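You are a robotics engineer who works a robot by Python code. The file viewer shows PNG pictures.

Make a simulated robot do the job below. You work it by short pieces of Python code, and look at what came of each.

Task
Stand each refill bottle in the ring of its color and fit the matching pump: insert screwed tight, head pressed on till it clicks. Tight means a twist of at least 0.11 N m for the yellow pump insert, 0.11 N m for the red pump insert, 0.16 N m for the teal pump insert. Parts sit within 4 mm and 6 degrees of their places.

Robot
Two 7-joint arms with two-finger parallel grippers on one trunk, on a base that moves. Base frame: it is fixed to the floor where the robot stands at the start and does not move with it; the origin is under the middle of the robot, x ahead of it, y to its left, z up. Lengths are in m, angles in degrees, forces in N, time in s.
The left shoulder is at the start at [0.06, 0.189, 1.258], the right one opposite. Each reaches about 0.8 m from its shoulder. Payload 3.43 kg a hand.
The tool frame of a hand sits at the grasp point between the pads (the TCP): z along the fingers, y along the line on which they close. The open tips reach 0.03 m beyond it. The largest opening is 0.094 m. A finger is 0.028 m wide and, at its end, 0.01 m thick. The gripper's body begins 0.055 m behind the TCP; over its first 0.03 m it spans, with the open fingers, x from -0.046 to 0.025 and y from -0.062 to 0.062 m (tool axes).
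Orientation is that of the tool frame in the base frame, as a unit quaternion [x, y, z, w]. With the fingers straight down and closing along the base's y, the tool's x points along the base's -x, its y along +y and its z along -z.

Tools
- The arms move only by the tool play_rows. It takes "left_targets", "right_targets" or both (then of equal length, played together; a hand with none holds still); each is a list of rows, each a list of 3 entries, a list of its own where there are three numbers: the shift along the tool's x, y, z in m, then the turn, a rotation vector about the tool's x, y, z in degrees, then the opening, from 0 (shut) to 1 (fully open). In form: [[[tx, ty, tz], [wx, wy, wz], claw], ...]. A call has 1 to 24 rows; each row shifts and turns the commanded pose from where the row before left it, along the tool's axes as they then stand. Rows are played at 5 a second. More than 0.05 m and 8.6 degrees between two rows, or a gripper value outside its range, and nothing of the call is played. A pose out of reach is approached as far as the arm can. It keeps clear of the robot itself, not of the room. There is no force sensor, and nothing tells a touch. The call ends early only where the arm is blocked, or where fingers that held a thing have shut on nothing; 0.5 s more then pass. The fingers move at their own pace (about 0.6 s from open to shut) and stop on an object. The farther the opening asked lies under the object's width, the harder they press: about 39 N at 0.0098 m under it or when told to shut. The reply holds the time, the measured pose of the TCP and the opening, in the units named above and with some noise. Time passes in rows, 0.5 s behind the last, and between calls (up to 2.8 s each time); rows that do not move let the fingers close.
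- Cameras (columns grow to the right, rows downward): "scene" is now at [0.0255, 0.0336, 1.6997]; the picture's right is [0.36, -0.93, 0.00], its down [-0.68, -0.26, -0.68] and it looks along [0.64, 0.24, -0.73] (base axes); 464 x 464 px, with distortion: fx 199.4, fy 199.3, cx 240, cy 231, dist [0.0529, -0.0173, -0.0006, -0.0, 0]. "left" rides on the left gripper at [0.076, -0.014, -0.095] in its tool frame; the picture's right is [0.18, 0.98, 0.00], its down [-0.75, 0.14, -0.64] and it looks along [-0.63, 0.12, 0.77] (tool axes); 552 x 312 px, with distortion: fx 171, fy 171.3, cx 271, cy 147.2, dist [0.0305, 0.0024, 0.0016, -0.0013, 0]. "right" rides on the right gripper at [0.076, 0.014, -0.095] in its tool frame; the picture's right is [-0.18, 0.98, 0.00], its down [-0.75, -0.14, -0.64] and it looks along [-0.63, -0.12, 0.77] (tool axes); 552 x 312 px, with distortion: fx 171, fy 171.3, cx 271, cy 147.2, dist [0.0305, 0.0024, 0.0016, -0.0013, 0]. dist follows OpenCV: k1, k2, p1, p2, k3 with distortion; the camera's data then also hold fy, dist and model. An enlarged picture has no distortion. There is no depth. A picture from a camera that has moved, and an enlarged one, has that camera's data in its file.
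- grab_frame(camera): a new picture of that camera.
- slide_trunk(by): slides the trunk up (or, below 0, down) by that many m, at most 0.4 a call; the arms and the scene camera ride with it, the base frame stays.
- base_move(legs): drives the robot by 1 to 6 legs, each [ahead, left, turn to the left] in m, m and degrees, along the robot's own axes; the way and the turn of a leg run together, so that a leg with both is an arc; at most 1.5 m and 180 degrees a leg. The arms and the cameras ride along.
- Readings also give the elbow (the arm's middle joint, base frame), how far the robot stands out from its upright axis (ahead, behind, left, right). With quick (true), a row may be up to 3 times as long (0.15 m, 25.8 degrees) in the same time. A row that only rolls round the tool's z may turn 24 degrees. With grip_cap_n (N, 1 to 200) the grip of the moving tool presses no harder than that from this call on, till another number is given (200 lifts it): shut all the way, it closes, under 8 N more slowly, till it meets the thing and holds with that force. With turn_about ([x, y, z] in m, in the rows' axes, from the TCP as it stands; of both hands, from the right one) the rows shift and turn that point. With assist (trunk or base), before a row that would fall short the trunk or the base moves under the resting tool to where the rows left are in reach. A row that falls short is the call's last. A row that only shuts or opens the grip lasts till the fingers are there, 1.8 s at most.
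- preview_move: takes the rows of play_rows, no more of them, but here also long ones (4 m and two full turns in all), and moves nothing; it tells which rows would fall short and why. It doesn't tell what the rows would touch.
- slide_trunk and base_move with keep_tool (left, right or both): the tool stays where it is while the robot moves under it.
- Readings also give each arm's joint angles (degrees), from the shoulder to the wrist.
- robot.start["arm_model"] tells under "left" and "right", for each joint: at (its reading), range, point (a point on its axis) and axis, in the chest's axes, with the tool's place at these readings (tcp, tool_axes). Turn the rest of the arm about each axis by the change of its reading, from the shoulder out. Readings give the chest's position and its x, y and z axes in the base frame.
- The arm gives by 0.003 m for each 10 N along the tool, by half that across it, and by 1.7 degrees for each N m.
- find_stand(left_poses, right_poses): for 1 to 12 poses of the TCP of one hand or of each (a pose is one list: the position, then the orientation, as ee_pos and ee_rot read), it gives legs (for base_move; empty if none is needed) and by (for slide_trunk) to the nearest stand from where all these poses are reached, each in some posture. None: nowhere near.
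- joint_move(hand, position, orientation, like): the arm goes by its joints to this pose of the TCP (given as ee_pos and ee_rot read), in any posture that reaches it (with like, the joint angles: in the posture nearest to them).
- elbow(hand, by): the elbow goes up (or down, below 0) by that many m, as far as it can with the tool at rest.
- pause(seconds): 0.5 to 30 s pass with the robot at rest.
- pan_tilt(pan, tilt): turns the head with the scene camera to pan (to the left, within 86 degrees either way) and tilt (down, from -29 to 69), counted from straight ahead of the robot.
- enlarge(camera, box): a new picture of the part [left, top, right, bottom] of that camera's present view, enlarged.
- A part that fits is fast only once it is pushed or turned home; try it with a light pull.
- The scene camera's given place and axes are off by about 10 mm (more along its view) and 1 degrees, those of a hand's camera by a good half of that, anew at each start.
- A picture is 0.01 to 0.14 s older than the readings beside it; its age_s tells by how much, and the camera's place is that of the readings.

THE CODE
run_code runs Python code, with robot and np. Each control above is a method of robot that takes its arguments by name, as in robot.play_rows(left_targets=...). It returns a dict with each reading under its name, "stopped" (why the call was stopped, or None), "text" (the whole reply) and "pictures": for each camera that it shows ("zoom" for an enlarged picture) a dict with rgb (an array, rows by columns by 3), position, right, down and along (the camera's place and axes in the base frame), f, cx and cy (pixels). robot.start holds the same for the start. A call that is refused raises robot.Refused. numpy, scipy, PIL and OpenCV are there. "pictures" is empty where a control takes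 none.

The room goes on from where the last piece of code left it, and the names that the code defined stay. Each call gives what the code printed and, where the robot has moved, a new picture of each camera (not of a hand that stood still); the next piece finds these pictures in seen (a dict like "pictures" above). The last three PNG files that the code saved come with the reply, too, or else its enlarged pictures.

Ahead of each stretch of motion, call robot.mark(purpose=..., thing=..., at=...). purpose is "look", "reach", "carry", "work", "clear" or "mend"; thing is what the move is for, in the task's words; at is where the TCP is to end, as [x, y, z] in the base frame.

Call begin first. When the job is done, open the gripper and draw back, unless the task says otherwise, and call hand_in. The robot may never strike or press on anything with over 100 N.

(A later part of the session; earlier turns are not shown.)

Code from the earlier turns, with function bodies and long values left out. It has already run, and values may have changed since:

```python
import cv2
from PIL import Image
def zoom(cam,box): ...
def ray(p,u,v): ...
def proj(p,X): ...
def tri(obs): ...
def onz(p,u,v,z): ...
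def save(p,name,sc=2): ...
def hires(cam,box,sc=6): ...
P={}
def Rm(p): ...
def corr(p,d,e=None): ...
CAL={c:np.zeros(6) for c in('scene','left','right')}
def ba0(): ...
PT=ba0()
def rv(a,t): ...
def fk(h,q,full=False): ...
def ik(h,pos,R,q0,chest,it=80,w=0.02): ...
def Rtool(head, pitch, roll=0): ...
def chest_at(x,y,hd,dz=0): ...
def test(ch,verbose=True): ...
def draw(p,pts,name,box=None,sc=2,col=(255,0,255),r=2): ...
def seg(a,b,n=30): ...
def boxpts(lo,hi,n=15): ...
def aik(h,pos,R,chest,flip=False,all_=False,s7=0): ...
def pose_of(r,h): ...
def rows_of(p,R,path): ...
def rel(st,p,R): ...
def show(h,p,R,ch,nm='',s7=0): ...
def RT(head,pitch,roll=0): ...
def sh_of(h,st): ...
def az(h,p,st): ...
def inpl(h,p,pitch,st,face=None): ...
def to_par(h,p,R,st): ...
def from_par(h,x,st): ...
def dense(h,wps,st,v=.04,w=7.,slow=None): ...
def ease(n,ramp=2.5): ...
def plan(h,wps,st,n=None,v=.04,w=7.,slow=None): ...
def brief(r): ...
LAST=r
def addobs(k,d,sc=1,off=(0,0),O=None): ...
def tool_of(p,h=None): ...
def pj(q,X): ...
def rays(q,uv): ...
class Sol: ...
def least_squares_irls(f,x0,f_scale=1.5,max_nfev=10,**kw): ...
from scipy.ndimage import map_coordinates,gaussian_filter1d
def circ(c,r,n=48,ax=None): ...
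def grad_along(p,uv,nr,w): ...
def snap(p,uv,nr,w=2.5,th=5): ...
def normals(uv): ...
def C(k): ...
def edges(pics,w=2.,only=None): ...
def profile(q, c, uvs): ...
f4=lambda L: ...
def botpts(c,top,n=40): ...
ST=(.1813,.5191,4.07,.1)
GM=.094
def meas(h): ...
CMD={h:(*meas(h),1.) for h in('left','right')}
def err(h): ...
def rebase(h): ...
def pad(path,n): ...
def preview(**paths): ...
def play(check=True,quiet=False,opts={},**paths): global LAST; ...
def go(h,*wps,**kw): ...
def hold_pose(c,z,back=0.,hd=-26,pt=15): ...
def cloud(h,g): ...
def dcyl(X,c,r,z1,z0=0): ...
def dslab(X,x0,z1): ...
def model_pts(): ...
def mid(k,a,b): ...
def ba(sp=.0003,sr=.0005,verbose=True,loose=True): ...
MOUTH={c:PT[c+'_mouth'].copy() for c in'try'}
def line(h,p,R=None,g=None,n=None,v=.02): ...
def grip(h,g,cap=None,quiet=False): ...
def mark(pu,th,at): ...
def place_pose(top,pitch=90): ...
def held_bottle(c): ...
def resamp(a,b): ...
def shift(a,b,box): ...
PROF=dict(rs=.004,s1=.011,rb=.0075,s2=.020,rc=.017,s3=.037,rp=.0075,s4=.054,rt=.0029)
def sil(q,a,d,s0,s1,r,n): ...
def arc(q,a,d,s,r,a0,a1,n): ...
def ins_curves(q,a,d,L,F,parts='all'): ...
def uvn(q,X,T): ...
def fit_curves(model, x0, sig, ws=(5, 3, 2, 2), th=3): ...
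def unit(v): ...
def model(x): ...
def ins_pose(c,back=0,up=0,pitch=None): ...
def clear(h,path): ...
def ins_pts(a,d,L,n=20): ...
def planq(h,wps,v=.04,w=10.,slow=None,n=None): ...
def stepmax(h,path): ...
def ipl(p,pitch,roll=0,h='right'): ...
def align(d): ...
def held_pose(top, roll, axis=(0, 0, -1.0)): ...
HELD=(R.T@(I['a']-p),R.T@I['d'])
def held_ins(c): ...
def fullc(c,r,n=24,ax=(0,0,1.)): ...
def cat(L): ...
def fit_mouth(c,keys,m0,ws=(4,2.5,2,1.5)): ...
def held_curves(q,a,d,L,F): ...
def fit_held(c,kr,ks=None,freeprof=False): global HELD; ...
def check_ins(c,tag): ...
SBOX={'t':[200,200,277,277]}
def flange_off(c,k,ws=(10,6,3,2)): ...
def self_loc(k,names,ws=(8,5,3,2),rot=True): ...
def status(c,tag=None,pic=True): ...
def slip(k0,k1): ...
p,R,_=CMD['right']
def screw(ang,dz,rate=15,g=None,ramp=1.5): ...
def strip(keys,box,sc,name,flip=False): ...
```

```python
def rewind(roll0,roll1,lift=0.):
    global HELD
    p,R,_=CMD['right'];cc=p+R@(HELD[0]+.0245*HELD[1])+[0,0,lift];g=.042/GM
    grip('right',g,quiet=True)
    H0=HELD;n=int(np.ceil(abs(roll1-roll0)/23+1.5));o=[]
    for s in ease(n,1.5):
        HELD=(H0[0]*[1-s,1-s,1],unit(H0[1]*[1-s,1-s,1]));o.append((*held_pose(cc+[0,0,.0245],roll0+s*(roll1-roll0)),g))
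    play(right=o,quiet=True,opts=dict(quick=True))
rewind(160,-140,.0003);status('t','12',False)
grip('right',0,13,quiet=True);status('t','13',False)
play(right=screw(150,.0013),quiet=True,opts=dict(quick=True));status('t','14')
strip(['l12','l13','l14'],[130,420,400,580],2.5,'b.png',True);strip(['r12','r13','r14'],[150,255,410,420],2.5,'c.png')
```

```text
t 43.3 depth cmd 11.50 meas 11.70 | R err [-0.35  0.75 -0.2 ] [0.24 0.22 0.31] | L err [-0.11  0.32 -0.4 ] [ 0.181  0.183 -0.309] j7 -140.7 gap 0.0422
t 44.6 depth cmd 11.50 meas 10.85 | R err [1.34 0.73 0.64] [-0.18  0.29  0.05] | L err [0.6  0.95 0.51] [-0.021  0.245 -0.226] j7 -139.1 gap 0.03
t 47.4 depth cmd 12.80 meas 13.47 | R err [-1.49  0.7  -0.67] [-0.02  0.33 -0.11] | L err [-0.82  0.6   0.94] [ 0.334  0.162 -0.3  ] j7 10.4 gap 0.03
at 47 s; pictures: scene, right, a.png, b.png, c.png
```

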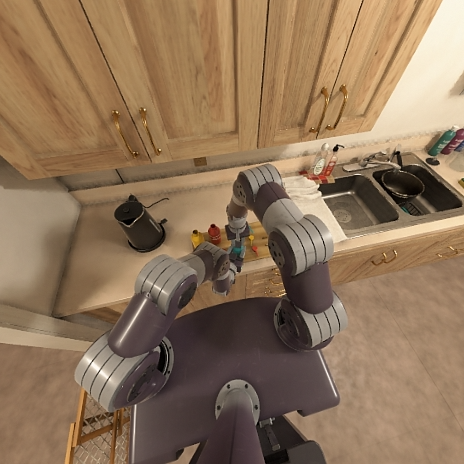

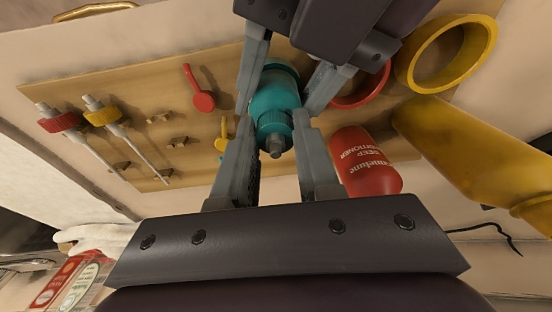

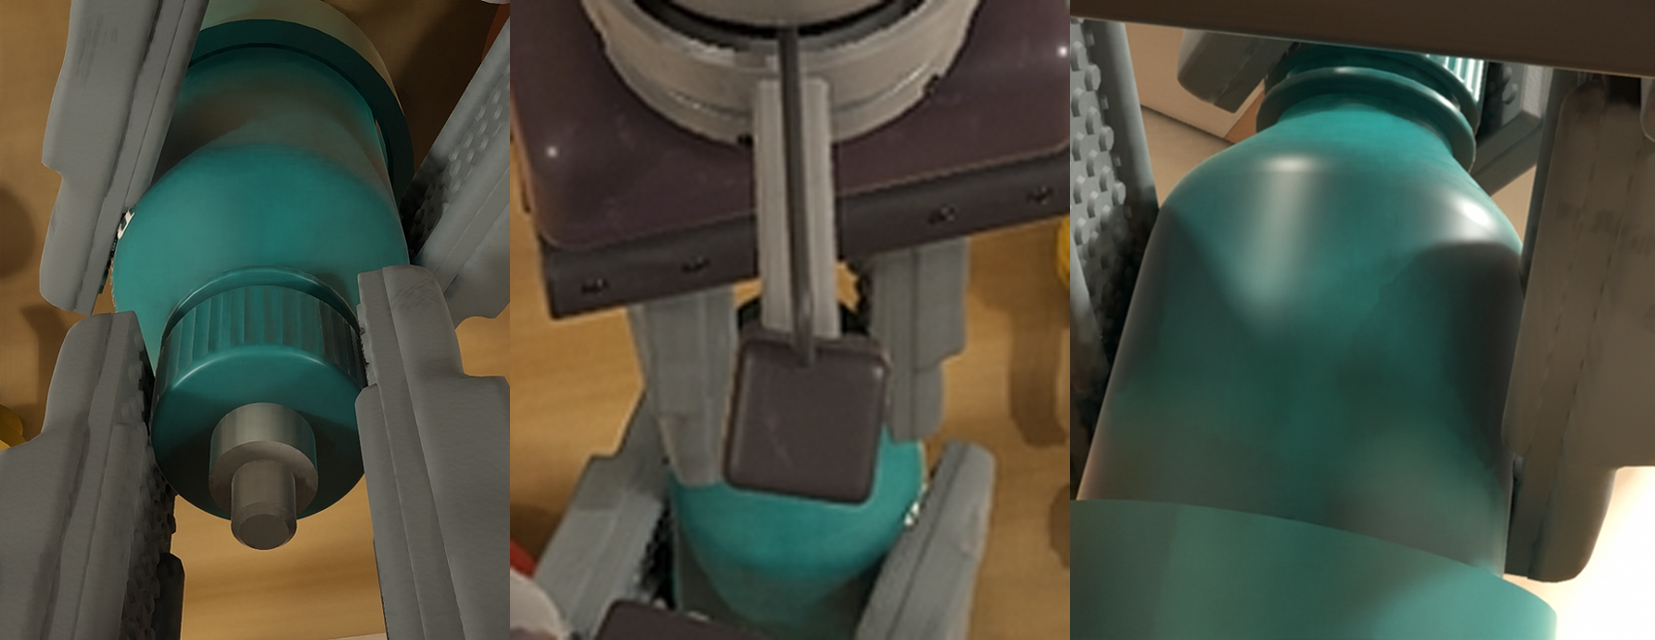

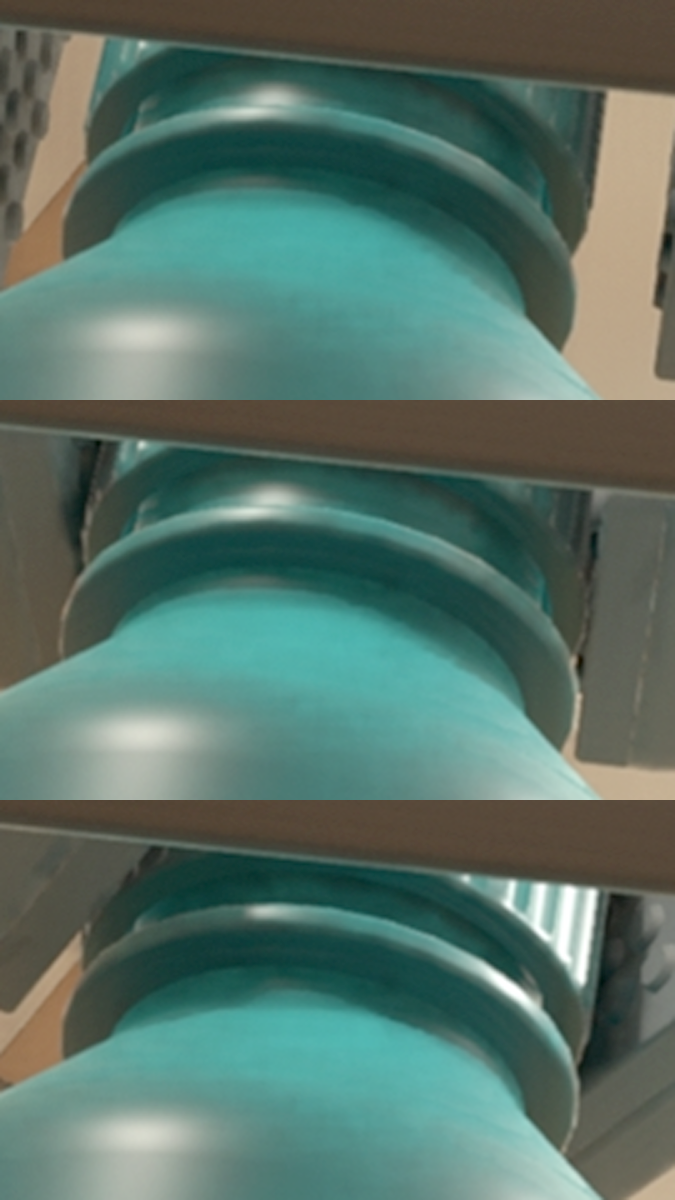

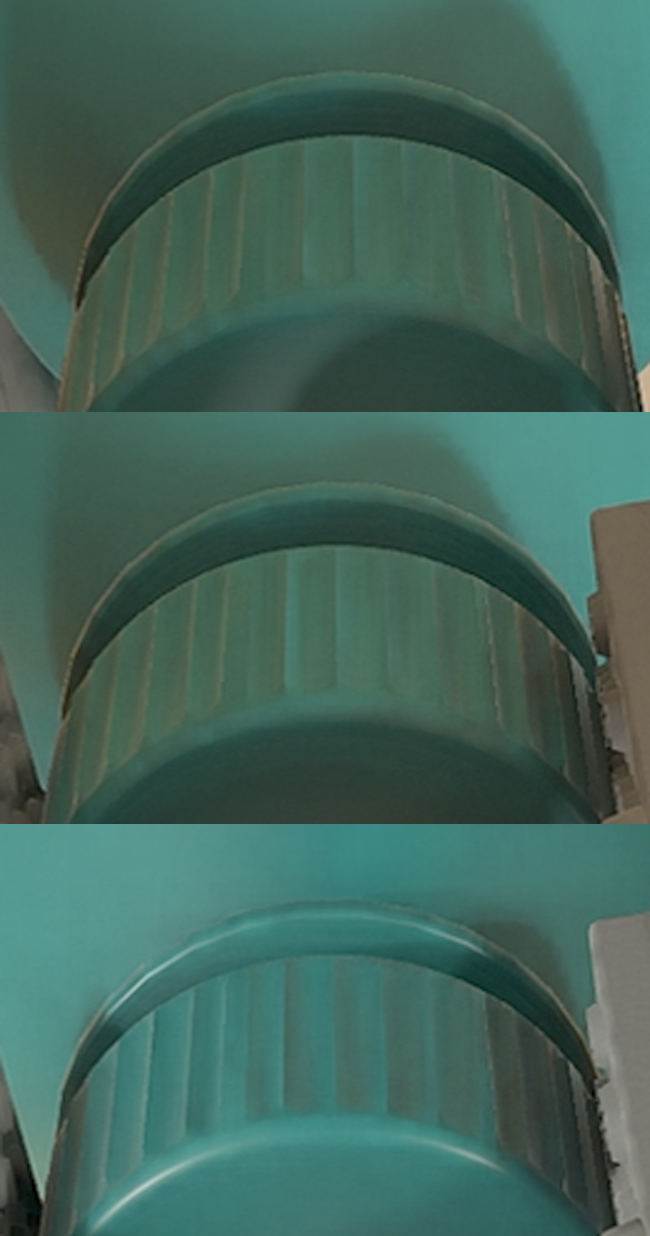

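```python
def ribs(k):
    # angular phase of the collar's ribs in the right hand's frame
    q=corr(P[k],CAL['right']);p,R=tool_of(P[k]);d=R@HELD[1]
    model=lambda x:[(q,*cat([arc(q,p+R@x,d,PROF['s3'],PROF['rc'],-60,60,15),arc(q,p+R@x,d,PROF['s2'],PROF['rb'],-75,75,9),sil(q,p+R@x,d,.010,.015,PROF['rb'],3),arc(q,p+R@x,d,.001,PROF['rs'],110,250,9)]))]
    import io,contextlib
    with contextlib.redirect_stdout(io.StringIO()): x,sd=fit_curves(model,HELD[0].copy(),np.array([.002,.002,.001]),(22,14,8,4,2))
    th=np.radians(np.arange(-35,55,.25));prof=0
    for s in np.linspace(.021,.030,12):
        X=p+(x+s*HELD[1]+PROF['rc']*np.c_[np.cos(th),np.sin(th),0*th])@R.T;uv=pj(q,X);prof=prof+map_coordinates(P[k]['rgb'].mean(2),[uv[:,1],uv[:,0]],order=1)/12
    g=np.abs(gaussian_filter1d(prof,2,order=1));g-=g.mean();Ns=np.arange(24,48);A=np.array([(g*np.exp(1j*N*th)).sum() for N in Ns]);N=Ns[np.abs(A).argmax()]
    print(k,'held mm',np.round(x*1000,2),'N',N,'phase deg',np.round(np.degrees(np.angle(A[Ns==NR][0]))/NR,2));return x
NR=36
for k in('r9','r10','r11','r12','r13','r14'): ribs(k)
play(right=screw(45,.0002),quiet=True,opts=dict(quick=True));status('t','15');ribs('r15')
strip(['l14','l15'],[130,420,400,580],2.5,'b.png',True);strip(['r14','r15'],[150,255,410,420],2.5,'c.png')
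```

```text
r9 held mm [-0.81 -0.23  0.4 ] N 37 phase deg -4.1
r10 held mm [ 0.16 -0.24 -1.39] N 38 phase deg -2.94
r11 held mm [-0.54 -0.11 -0.63] N 37 phase deg -4.24
r12 held mm [-1.12  0.66 -3.32] N 38 phase deg 1.13
r13 held mm [-1.06 -0.14 -2.92] N 38 phase deg 1.06
r14 held mm [ 1.06  0.03 -5.55] N 40 phase deg -1.29
t 48.7 depth cmd 13.00 meas 12.40 | R err [-0.28  0.66  0.59] [-0.18  0.56 -0.06] | L err [-0.76  0.49  1.01] [ 0.365  0.115 -0.295] j7 55.9 gap 0.03
r15 held mm [-0.18  0.03 -4.27] N 39 phase deg -0.2
at 49 s; pictures: scene, right, a.png, b.png, c.png
```

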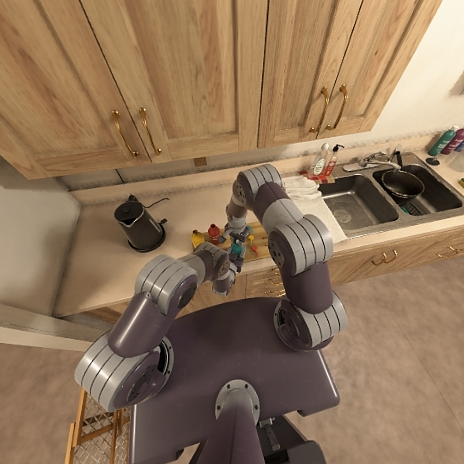

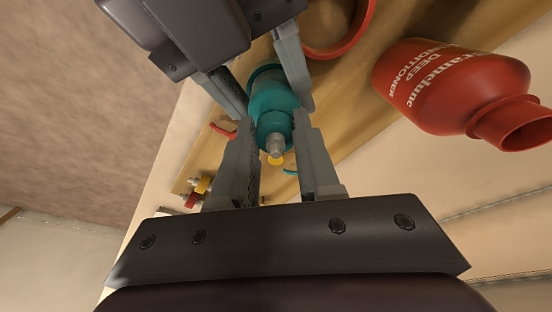

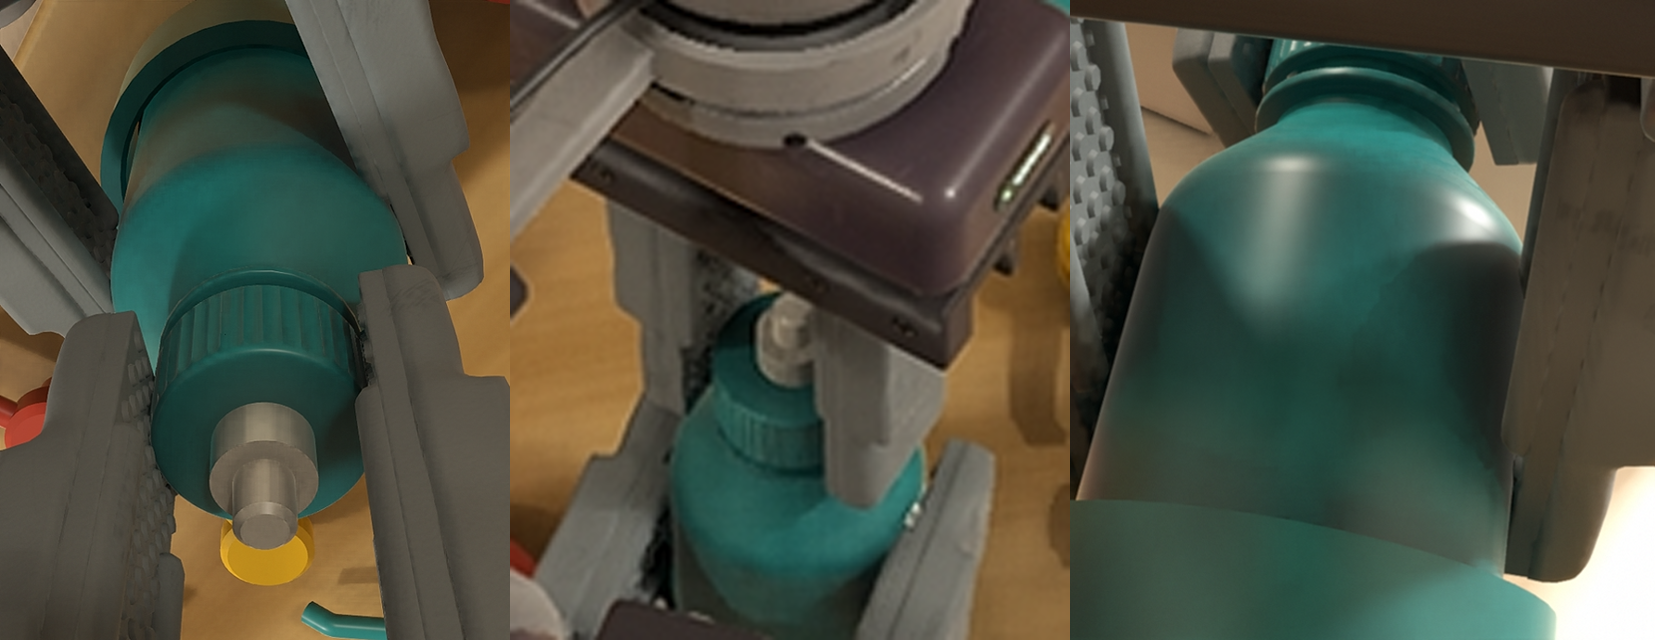

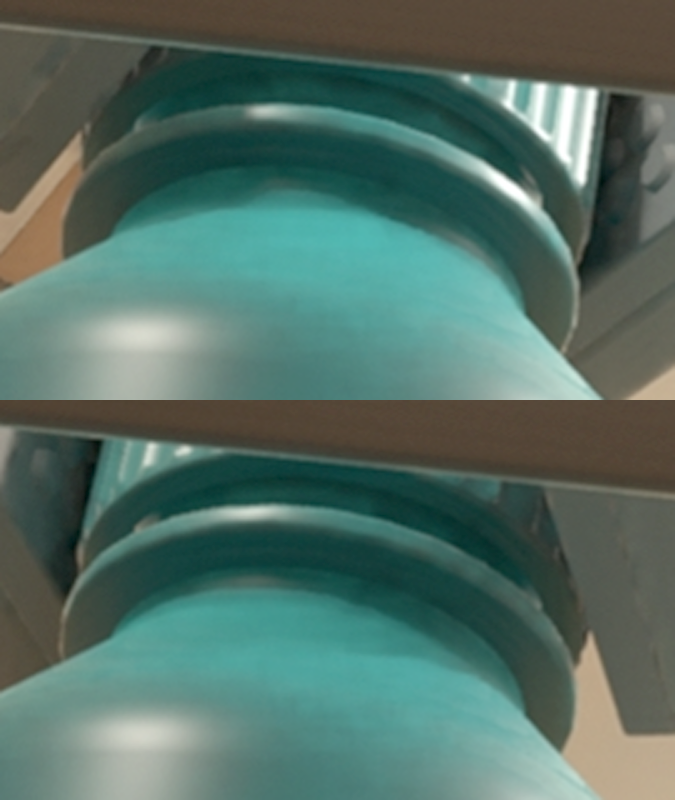

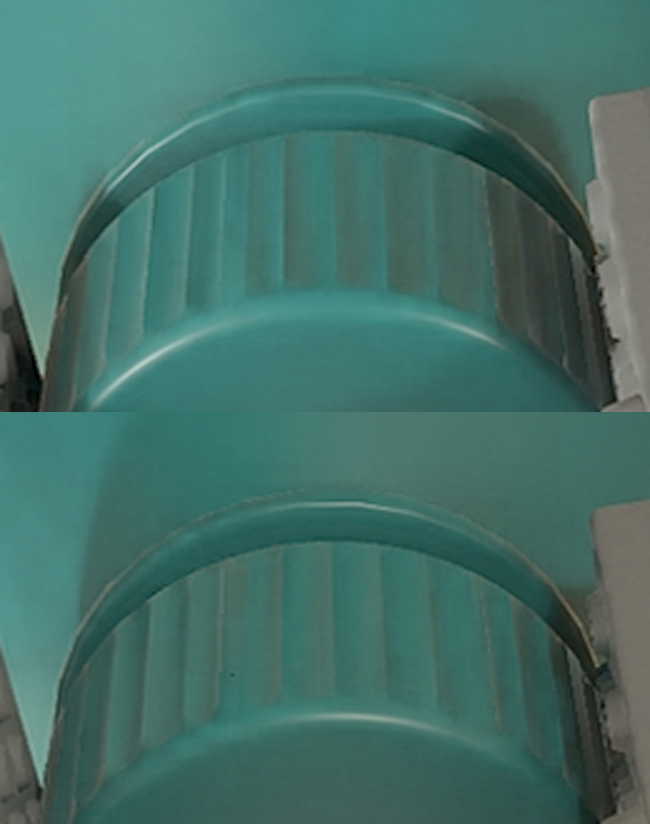

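```python
play(right=screw(45,.0001),quiet=True,opts=dict(quick=True));status('t','16');ribs('r16')
strip(['l15','l16'],[130,420,400,580],2.5,'b.png',True);strip(['r15','r16'],[150,255,410,420],2.5,'c.png')
```

```text
t 50.1 depth cmd 13.10 meas 12.71 | R err [0.69 1.21 0.39] [-0.12  0.39  0.46] | L err [-0.39  0.45  0.6 ] [ 0.29   0.09  -0.619] j7 100.2 gap 0.03
r16 held mm [-0.69  0.16 -3.99] N 39 phase deg 2.08
at 50 s; pictures: scene, right, a.png, b.png, c.png
```

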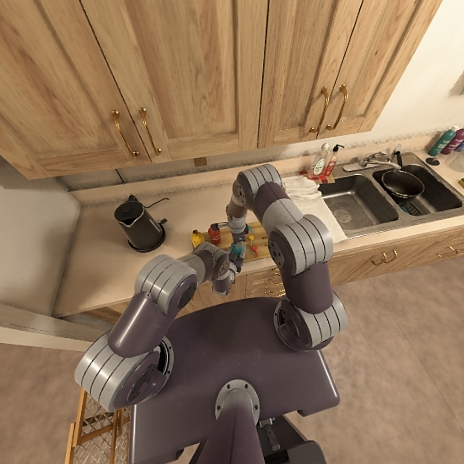

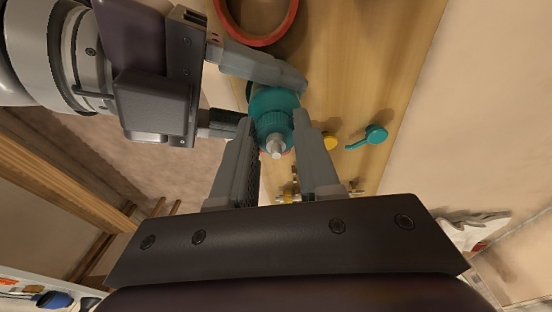

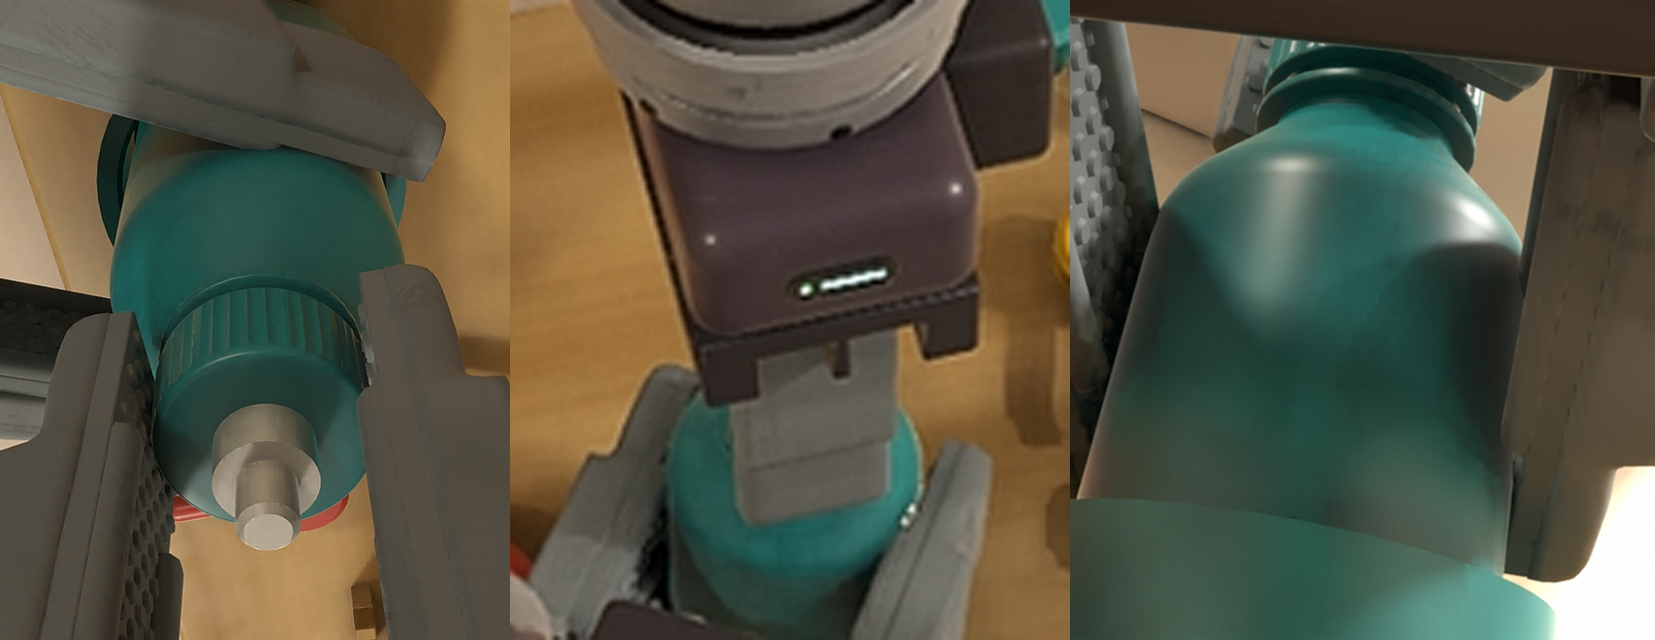

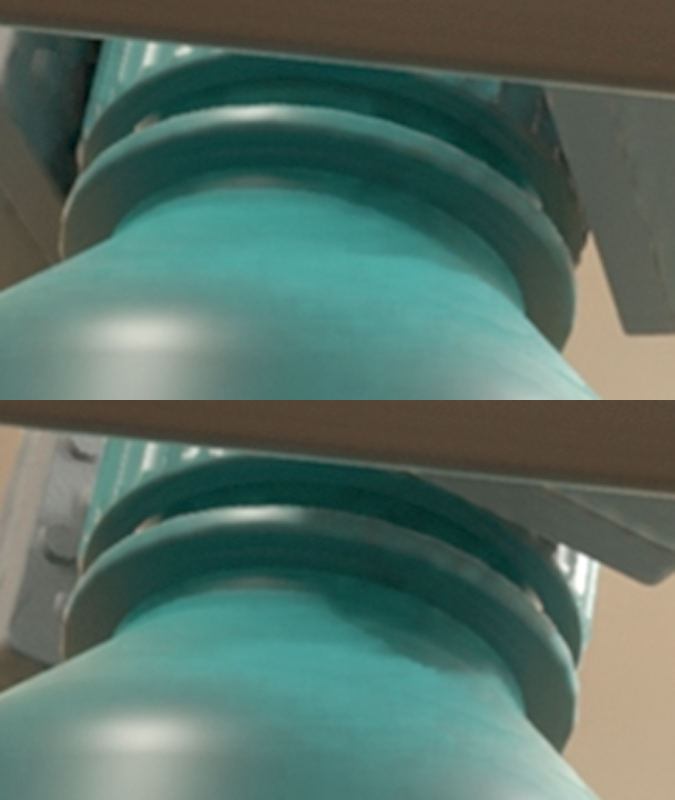

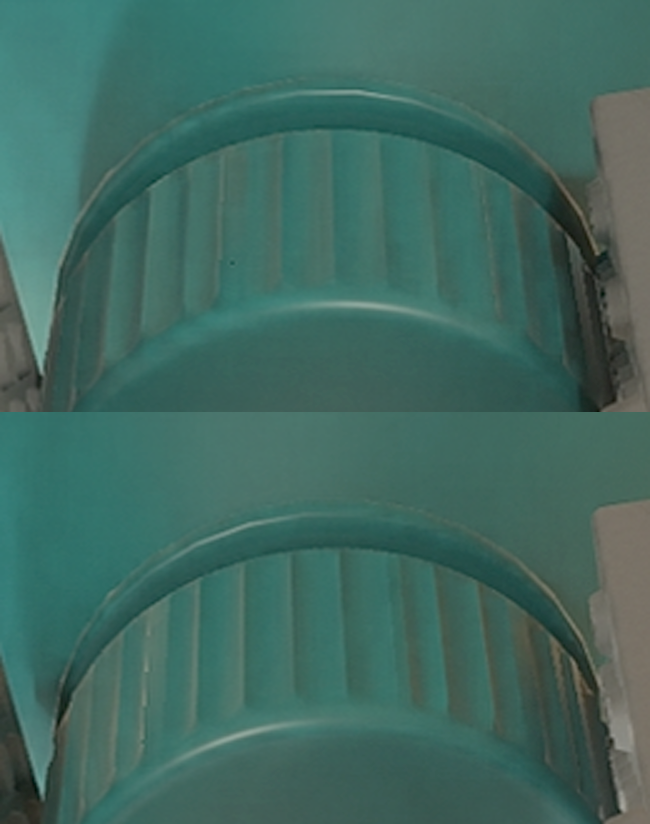

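```python
play(right=screw(25,0,rate=7),quiet=True,opts=dict(grip_cap_n=21));status('t','17');ribs('r17')
strip(['l16','l17'],[130,420,400,580],2.5,'b.png',True);strip(['r16','r17'],[150,255,410,420],2.5,'c.png')
```

```text
t 51.5 depth cmd 13.10 meas 13.47 | R err [ 0.54  0.52 -0.37] [-0.06  0.27  0.93] | L err [-0.39  0.41  0.71] [ 0.372 -0.051 -1.199] j7 124.5 gap 0.0299
r17 held mm [-1.42  0.14 -3.63] N 38 phase deg -1.76
at 51 s; pictures: scene, right, a.png, b.png, c.png
```

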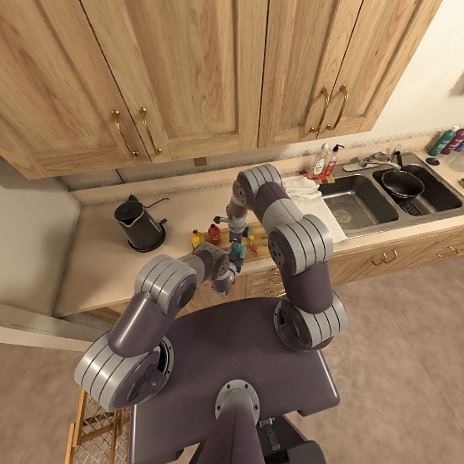

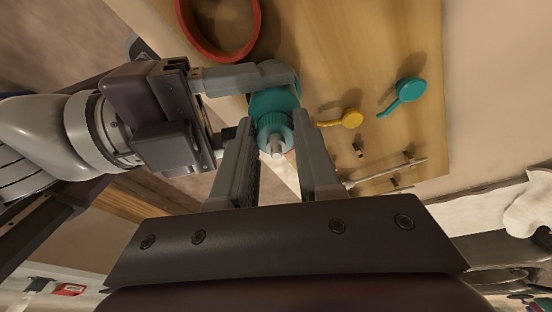

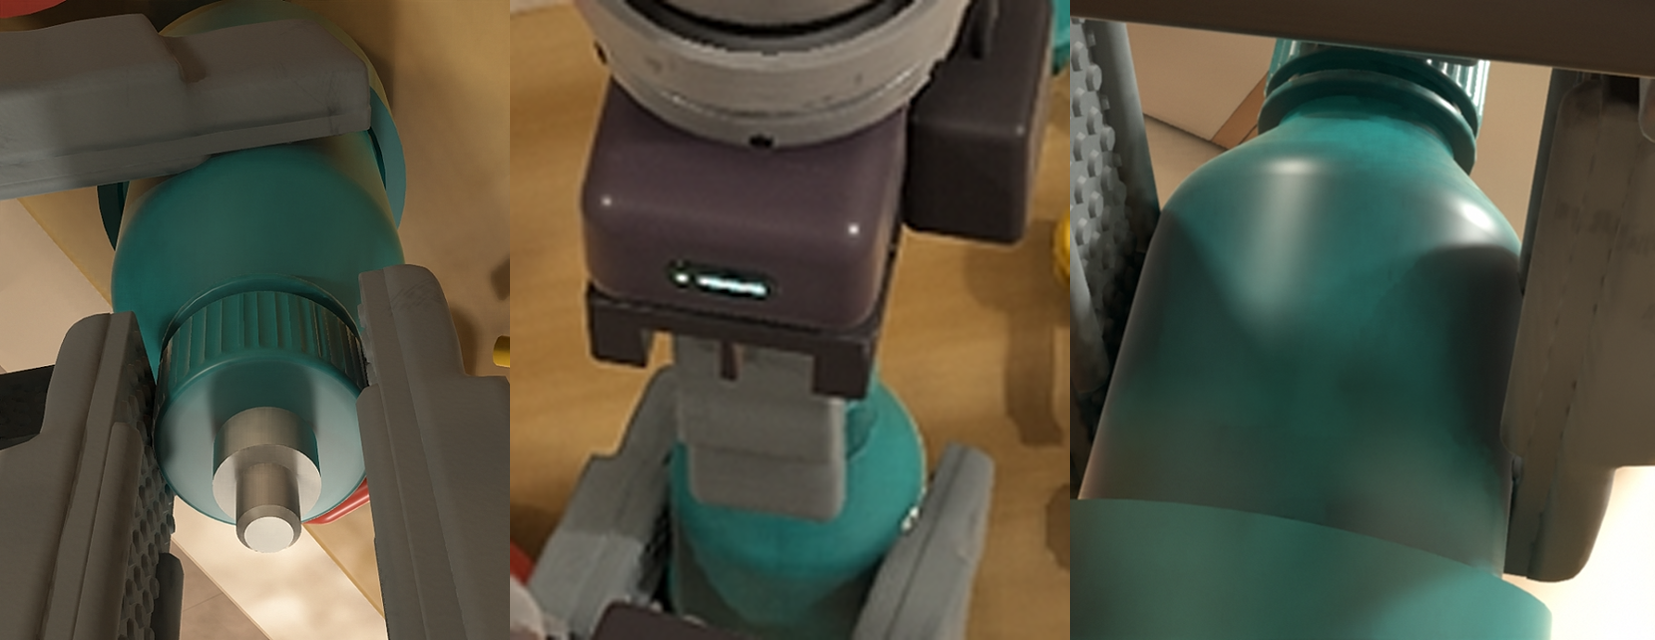

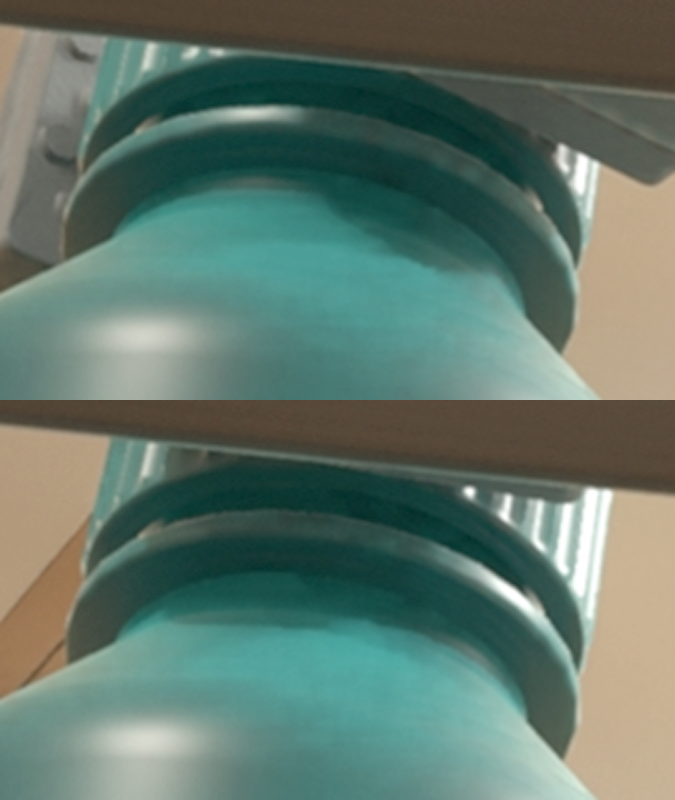

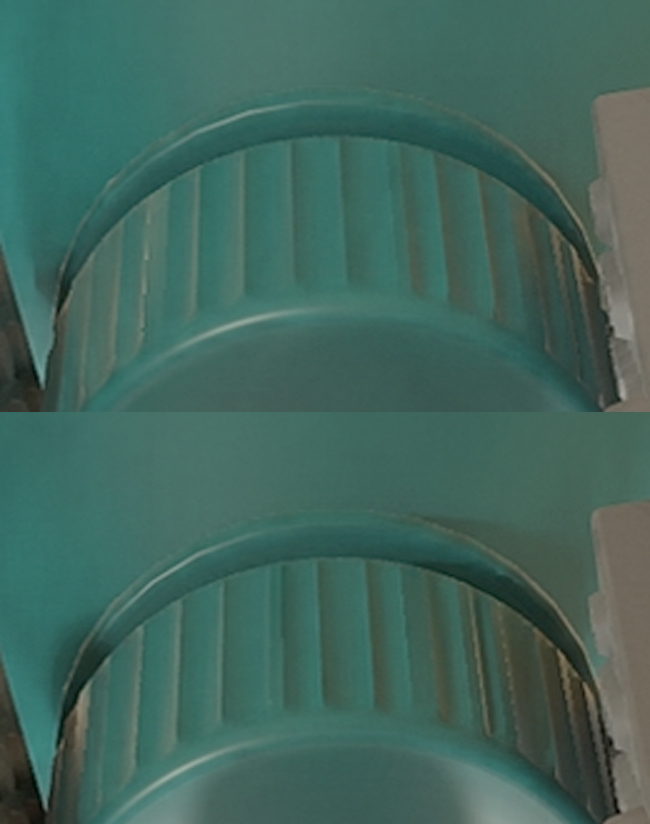

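```python
def head_pose(c,up=0.,off=20):
    s=PT[c+'_spout']-PT[c+'_head'];hd=np.degrees(np.arctan2(s[1],s[0]))%360
    return np.r_[PT[c+'_head'][:2],.9617+up],RT(hd-180-off,90)
for c in'try': s=PT[c+'_spout']-PT[c+'_head'];print(c,np.degrees(np.arctan2(s[1],s[0]))%360)
g=.044/GM;p,R,_=CMD['right']
mark('clear','teal pump insert',p+[0,0,.045]);grip('right',g,quiet=True);status('t')
Rr=planq('right',[(p+[0,0,.044],rv([0,0,1],20)@R,g),(*ipl([.715,.39,1.07],90,40),g),(*head_pose('t',.035),g),(*head_pose('t'),g)],v=.03,w=15)
print(stepmax('right',Rr));clear('right',Rr[3:]);print(np.array([x[0] for x in Rr]))
mark('reach','teal pump head',head_pose('t')[0])
play(right=Rr,opts=dict(quick=True))
P['r18']=hires('right',[228,60,320,175]);P['s18']=hires('scene',SBOX['t']);P['l18']=hires('left',[130,40,340,195],5)
draw(C('r18'),circ(PT['t_head'],.0129),'a.png',None,1.2,r=1.2);draw(C('s18'),ins_pts(MOUTH['t']+[0,0,.019],np.array([0,0,-1.]),.06),'b.png',[150,170,330,350],5,r=1.2);draw(C('l18'),None,'c.png',None,1);
```

```text
t 216.29056803705117
r 189.44196259615475
y 166.16885985743326
t 52.0 depth cmd 13.10 meas 12.62 | R err [0.87 1.98 0.48] [-0.1   0.27  0.18] | L err [-0.73  0.66 -0.3 ] [ 0.184  0.288 -0.176] j7 125.3 gap 0.0439
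(16, np.float64(0.022298979884910582), np.float64(12.989418761813496))
right {'counter': (0.0217, 12, 'finger'), 'board': (0.0139, 12, 'finger'), 'thead': (0.009, 12, 'finger')}
[[0.642  0.4333 1.0504]
 [0.642  0.4333 1.068 ]
 [0.642  0.4333 1.0877]
 [0.6448 0.4316 1.0881]
 [0.6555 0.425  1.0861]
 [0.6714 0.4155 1.0828]
 [0.6894 0.4047 1.0784]
 [0.7065 0.3948 1.0733]
 [0.7203 0.3871 1.0674]
 [0.7354 0.3791 1.0578]
 [0.7509 0.3712 1.0444]
 [0.7641 0.3645 1.0279]
 [0.7724 0.3603 1.009 ]
 [0.7739 0.3595 0.9867]
 [0.7739 0.3595 0.9681]
 [0.7739 0.3595 0.9617]]
t 55.7 rows 16 chest z 1.362
  right cmd [0.7739 0.3595 0.9617] err mm [-0.32  0.6  -1.18] deg [0.27 0.31 0.01] gap 0.0439 [1.1, 79.1, 16.8, 40.9, 0.2, 43.3, -13.5]
at 56 s; pictures: scene, right, a.png, b.png, c.png
```

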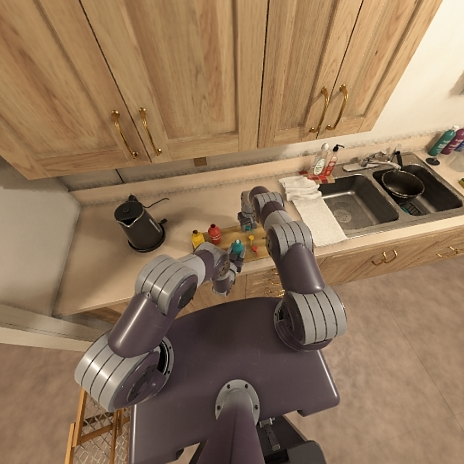

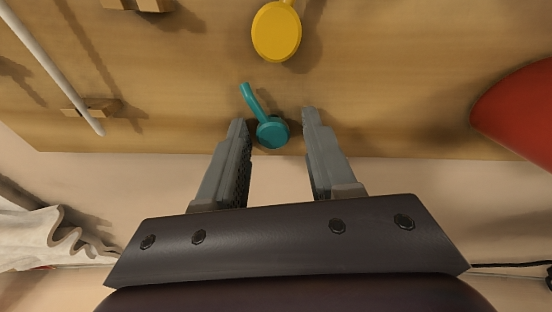

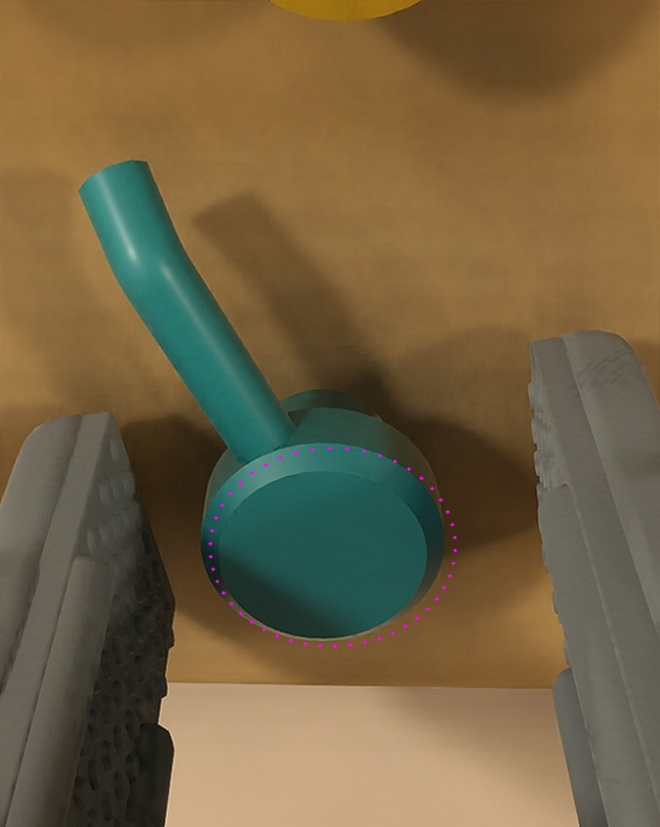

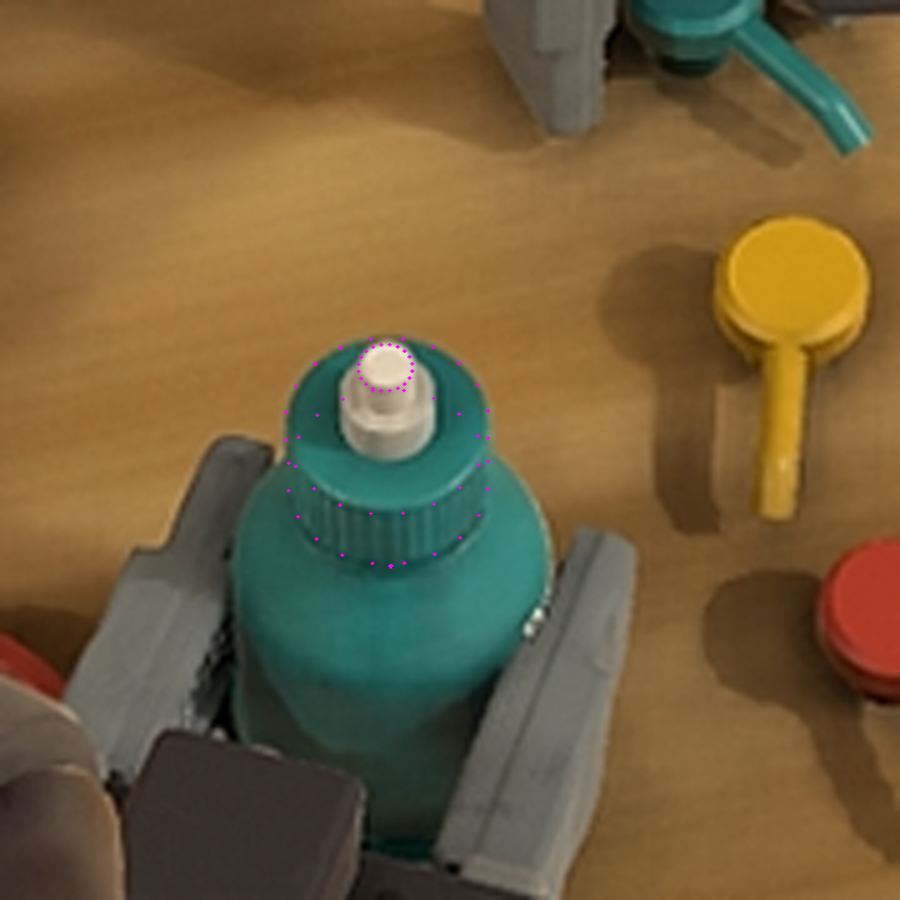

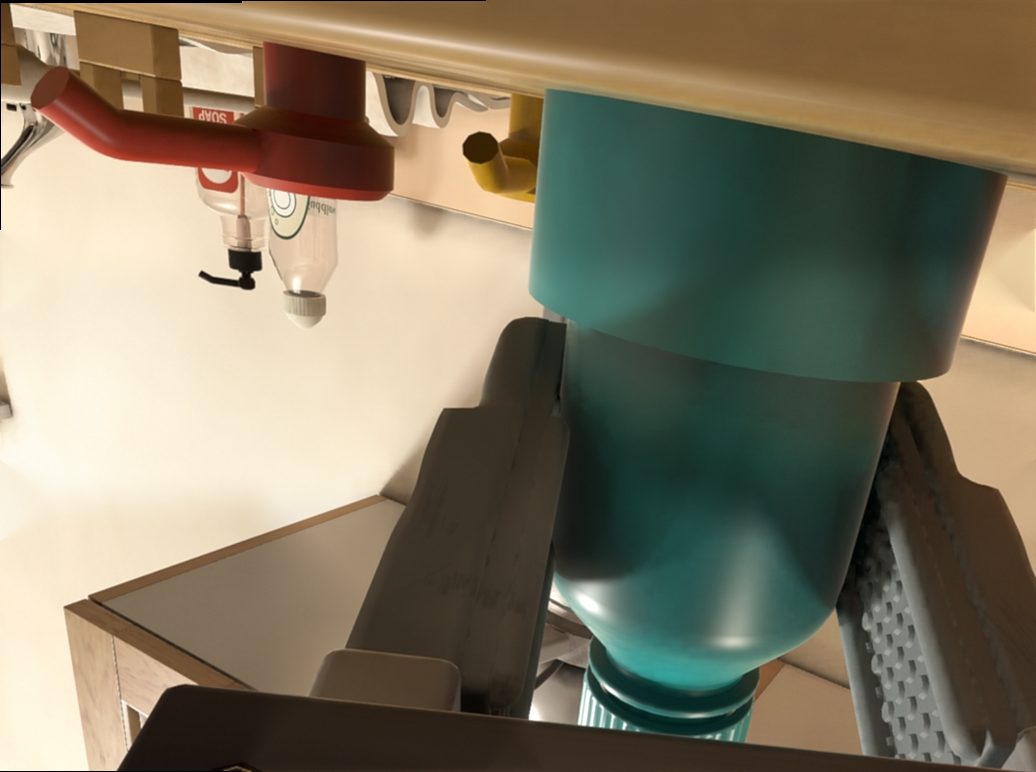

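```python
print(profile(C('l18'),PT['r_head'],[(365,65),(365,120),(395,148),(393,190),(385,199),(263,45),(263,108),(235,120),(240,175),(255,187)]))
def fit_head(k,x0,ws=(14,8,4,2)):
    q=corr(P[k],CAL['right']);p,R=tool_of(P[k])
    def model(x):
        a=p+R@x[:3];d=R@unit([*x[3:5],1])
        return [(q,*cat([arc(q,a,d,0,x[5],-170,170,35),arc(q,a,d,.002,.013,-170,170,35)]))]
    x,sd=fit_curves(model,np.r_[x0,0,0,.011],np.r_[.0015,.0015,.0008,.01,.01,.0003],ws);print('head',np.round(x*1000,2),np.round(sd*1000,2));return x,model(x)
p,R=meas('right');x,M=fit_head('r18',R.T@(np.r_[PT['t_head'][:2],.946]-p)+[0,-.001,0])
p,R,_=CMD['right']
play(right=line('right',p+R@[0,x[1]*.8,0],g=0,n=5),check=False,opts=dict(grip_cap_n=36))
HELD=(x[:3]*[1,0,1],np.array([0,0,1.]));HH=.027
STEM=MOUTH['t']+[0,.0002,.0192]
def roll_of(R,p): return to_par('right',p,R,ST)[5]
rl=-10
p,R,_=CMD['right'];pe,Re=held_pose(STEM+[0,0,HH+.007],rl)
Rr=planq('right',[(p+[0,0,.03],R,0),((p+pe)/2*[1,1,0]+[0,0,pe[2]],R,0),(pe+[.006,-.003,.006],Re,0),(pe,Re,0)],v=.025)
mark('carry','teal pump head',pe-[0,0,.016]);play(right=Rr)
P['r19']=hires('right',[228,60,320,175]);P['s19']=hires('scene',SBOX['t'])
x,M=fit_head('r19',HELD[0]);HELD=(x[:3],unit([*x[3:5],1]))
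def head_pts():
    p,R=meas('right');a=p+R@HELD[0];d=R@HELD[1];print('sleeve bottom - stem top',(a+HH*d-STEM)*1000)
    return np.vstack([circ(a,.011,24,d),circ(a+HH*d,.0085,24,d),circ(STEM,.004,12),circ(STEM-[0,0,.009],.007,20),circ(STEM-[0,0,.0168],.007,20),circ(STEM-[0,0,.032],.0154,30)])
G=head_pts();draw(C('r19'),G,'a.png',None,1.6,r=1.2);draw(C('s19'),G,'b.png',[150,130,330,310],5,r=1.2);
```

```text
[[0.008  0.9242]
 [0.0081 0.9329]
 [0.0132 0.9366]
 [0.013  0.9438]
 [0.0117 0.9456]
 [0.0077 0.9242]
 [0.0081 0.9337]
 [0.0124 0.9362]
 [0.012  0.9449]
 [0.0098 0.9465]]
fit n 72 median px 0.13
head [-0.42 -1.9  15.98  3.8  -2.83 11.  ] [0.18 0.04 0.25 5.39 4.82 0.03]
t 57.3 rows 5 chest z 1.362
  right cmd [0.7743 0.3581 0.9617] err mm [-0.24  2.15  0.53] deg [ 0.26 -0.07  0.16] gap 0.0248 [1.3, 79.0, 16.9, 40.9, 0.3, 43.0, -13.8]
t 60.2 rows 13 chest z 1.362
  right cmd [0.6419 0.4338 1.0968] err mm [-0.58  2.03 -0.47] deg [-0.08  0.08  0.01] gap 0.0248 [-10.7, 31.4, 36.4, 84.1, -0.3, 28.0, -9.3]
fit n 60 median px 0.22
head [  0.54   0.07  15.44   9.62 -21.42  11.  ] [0.2  0.05 0.29 6.23 5.97 0.04]
sleeve bottom - stem top [-1.5409  1.0079  7.078 ]
at 60 s; pictures: scene, right, a.png, b.png
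```

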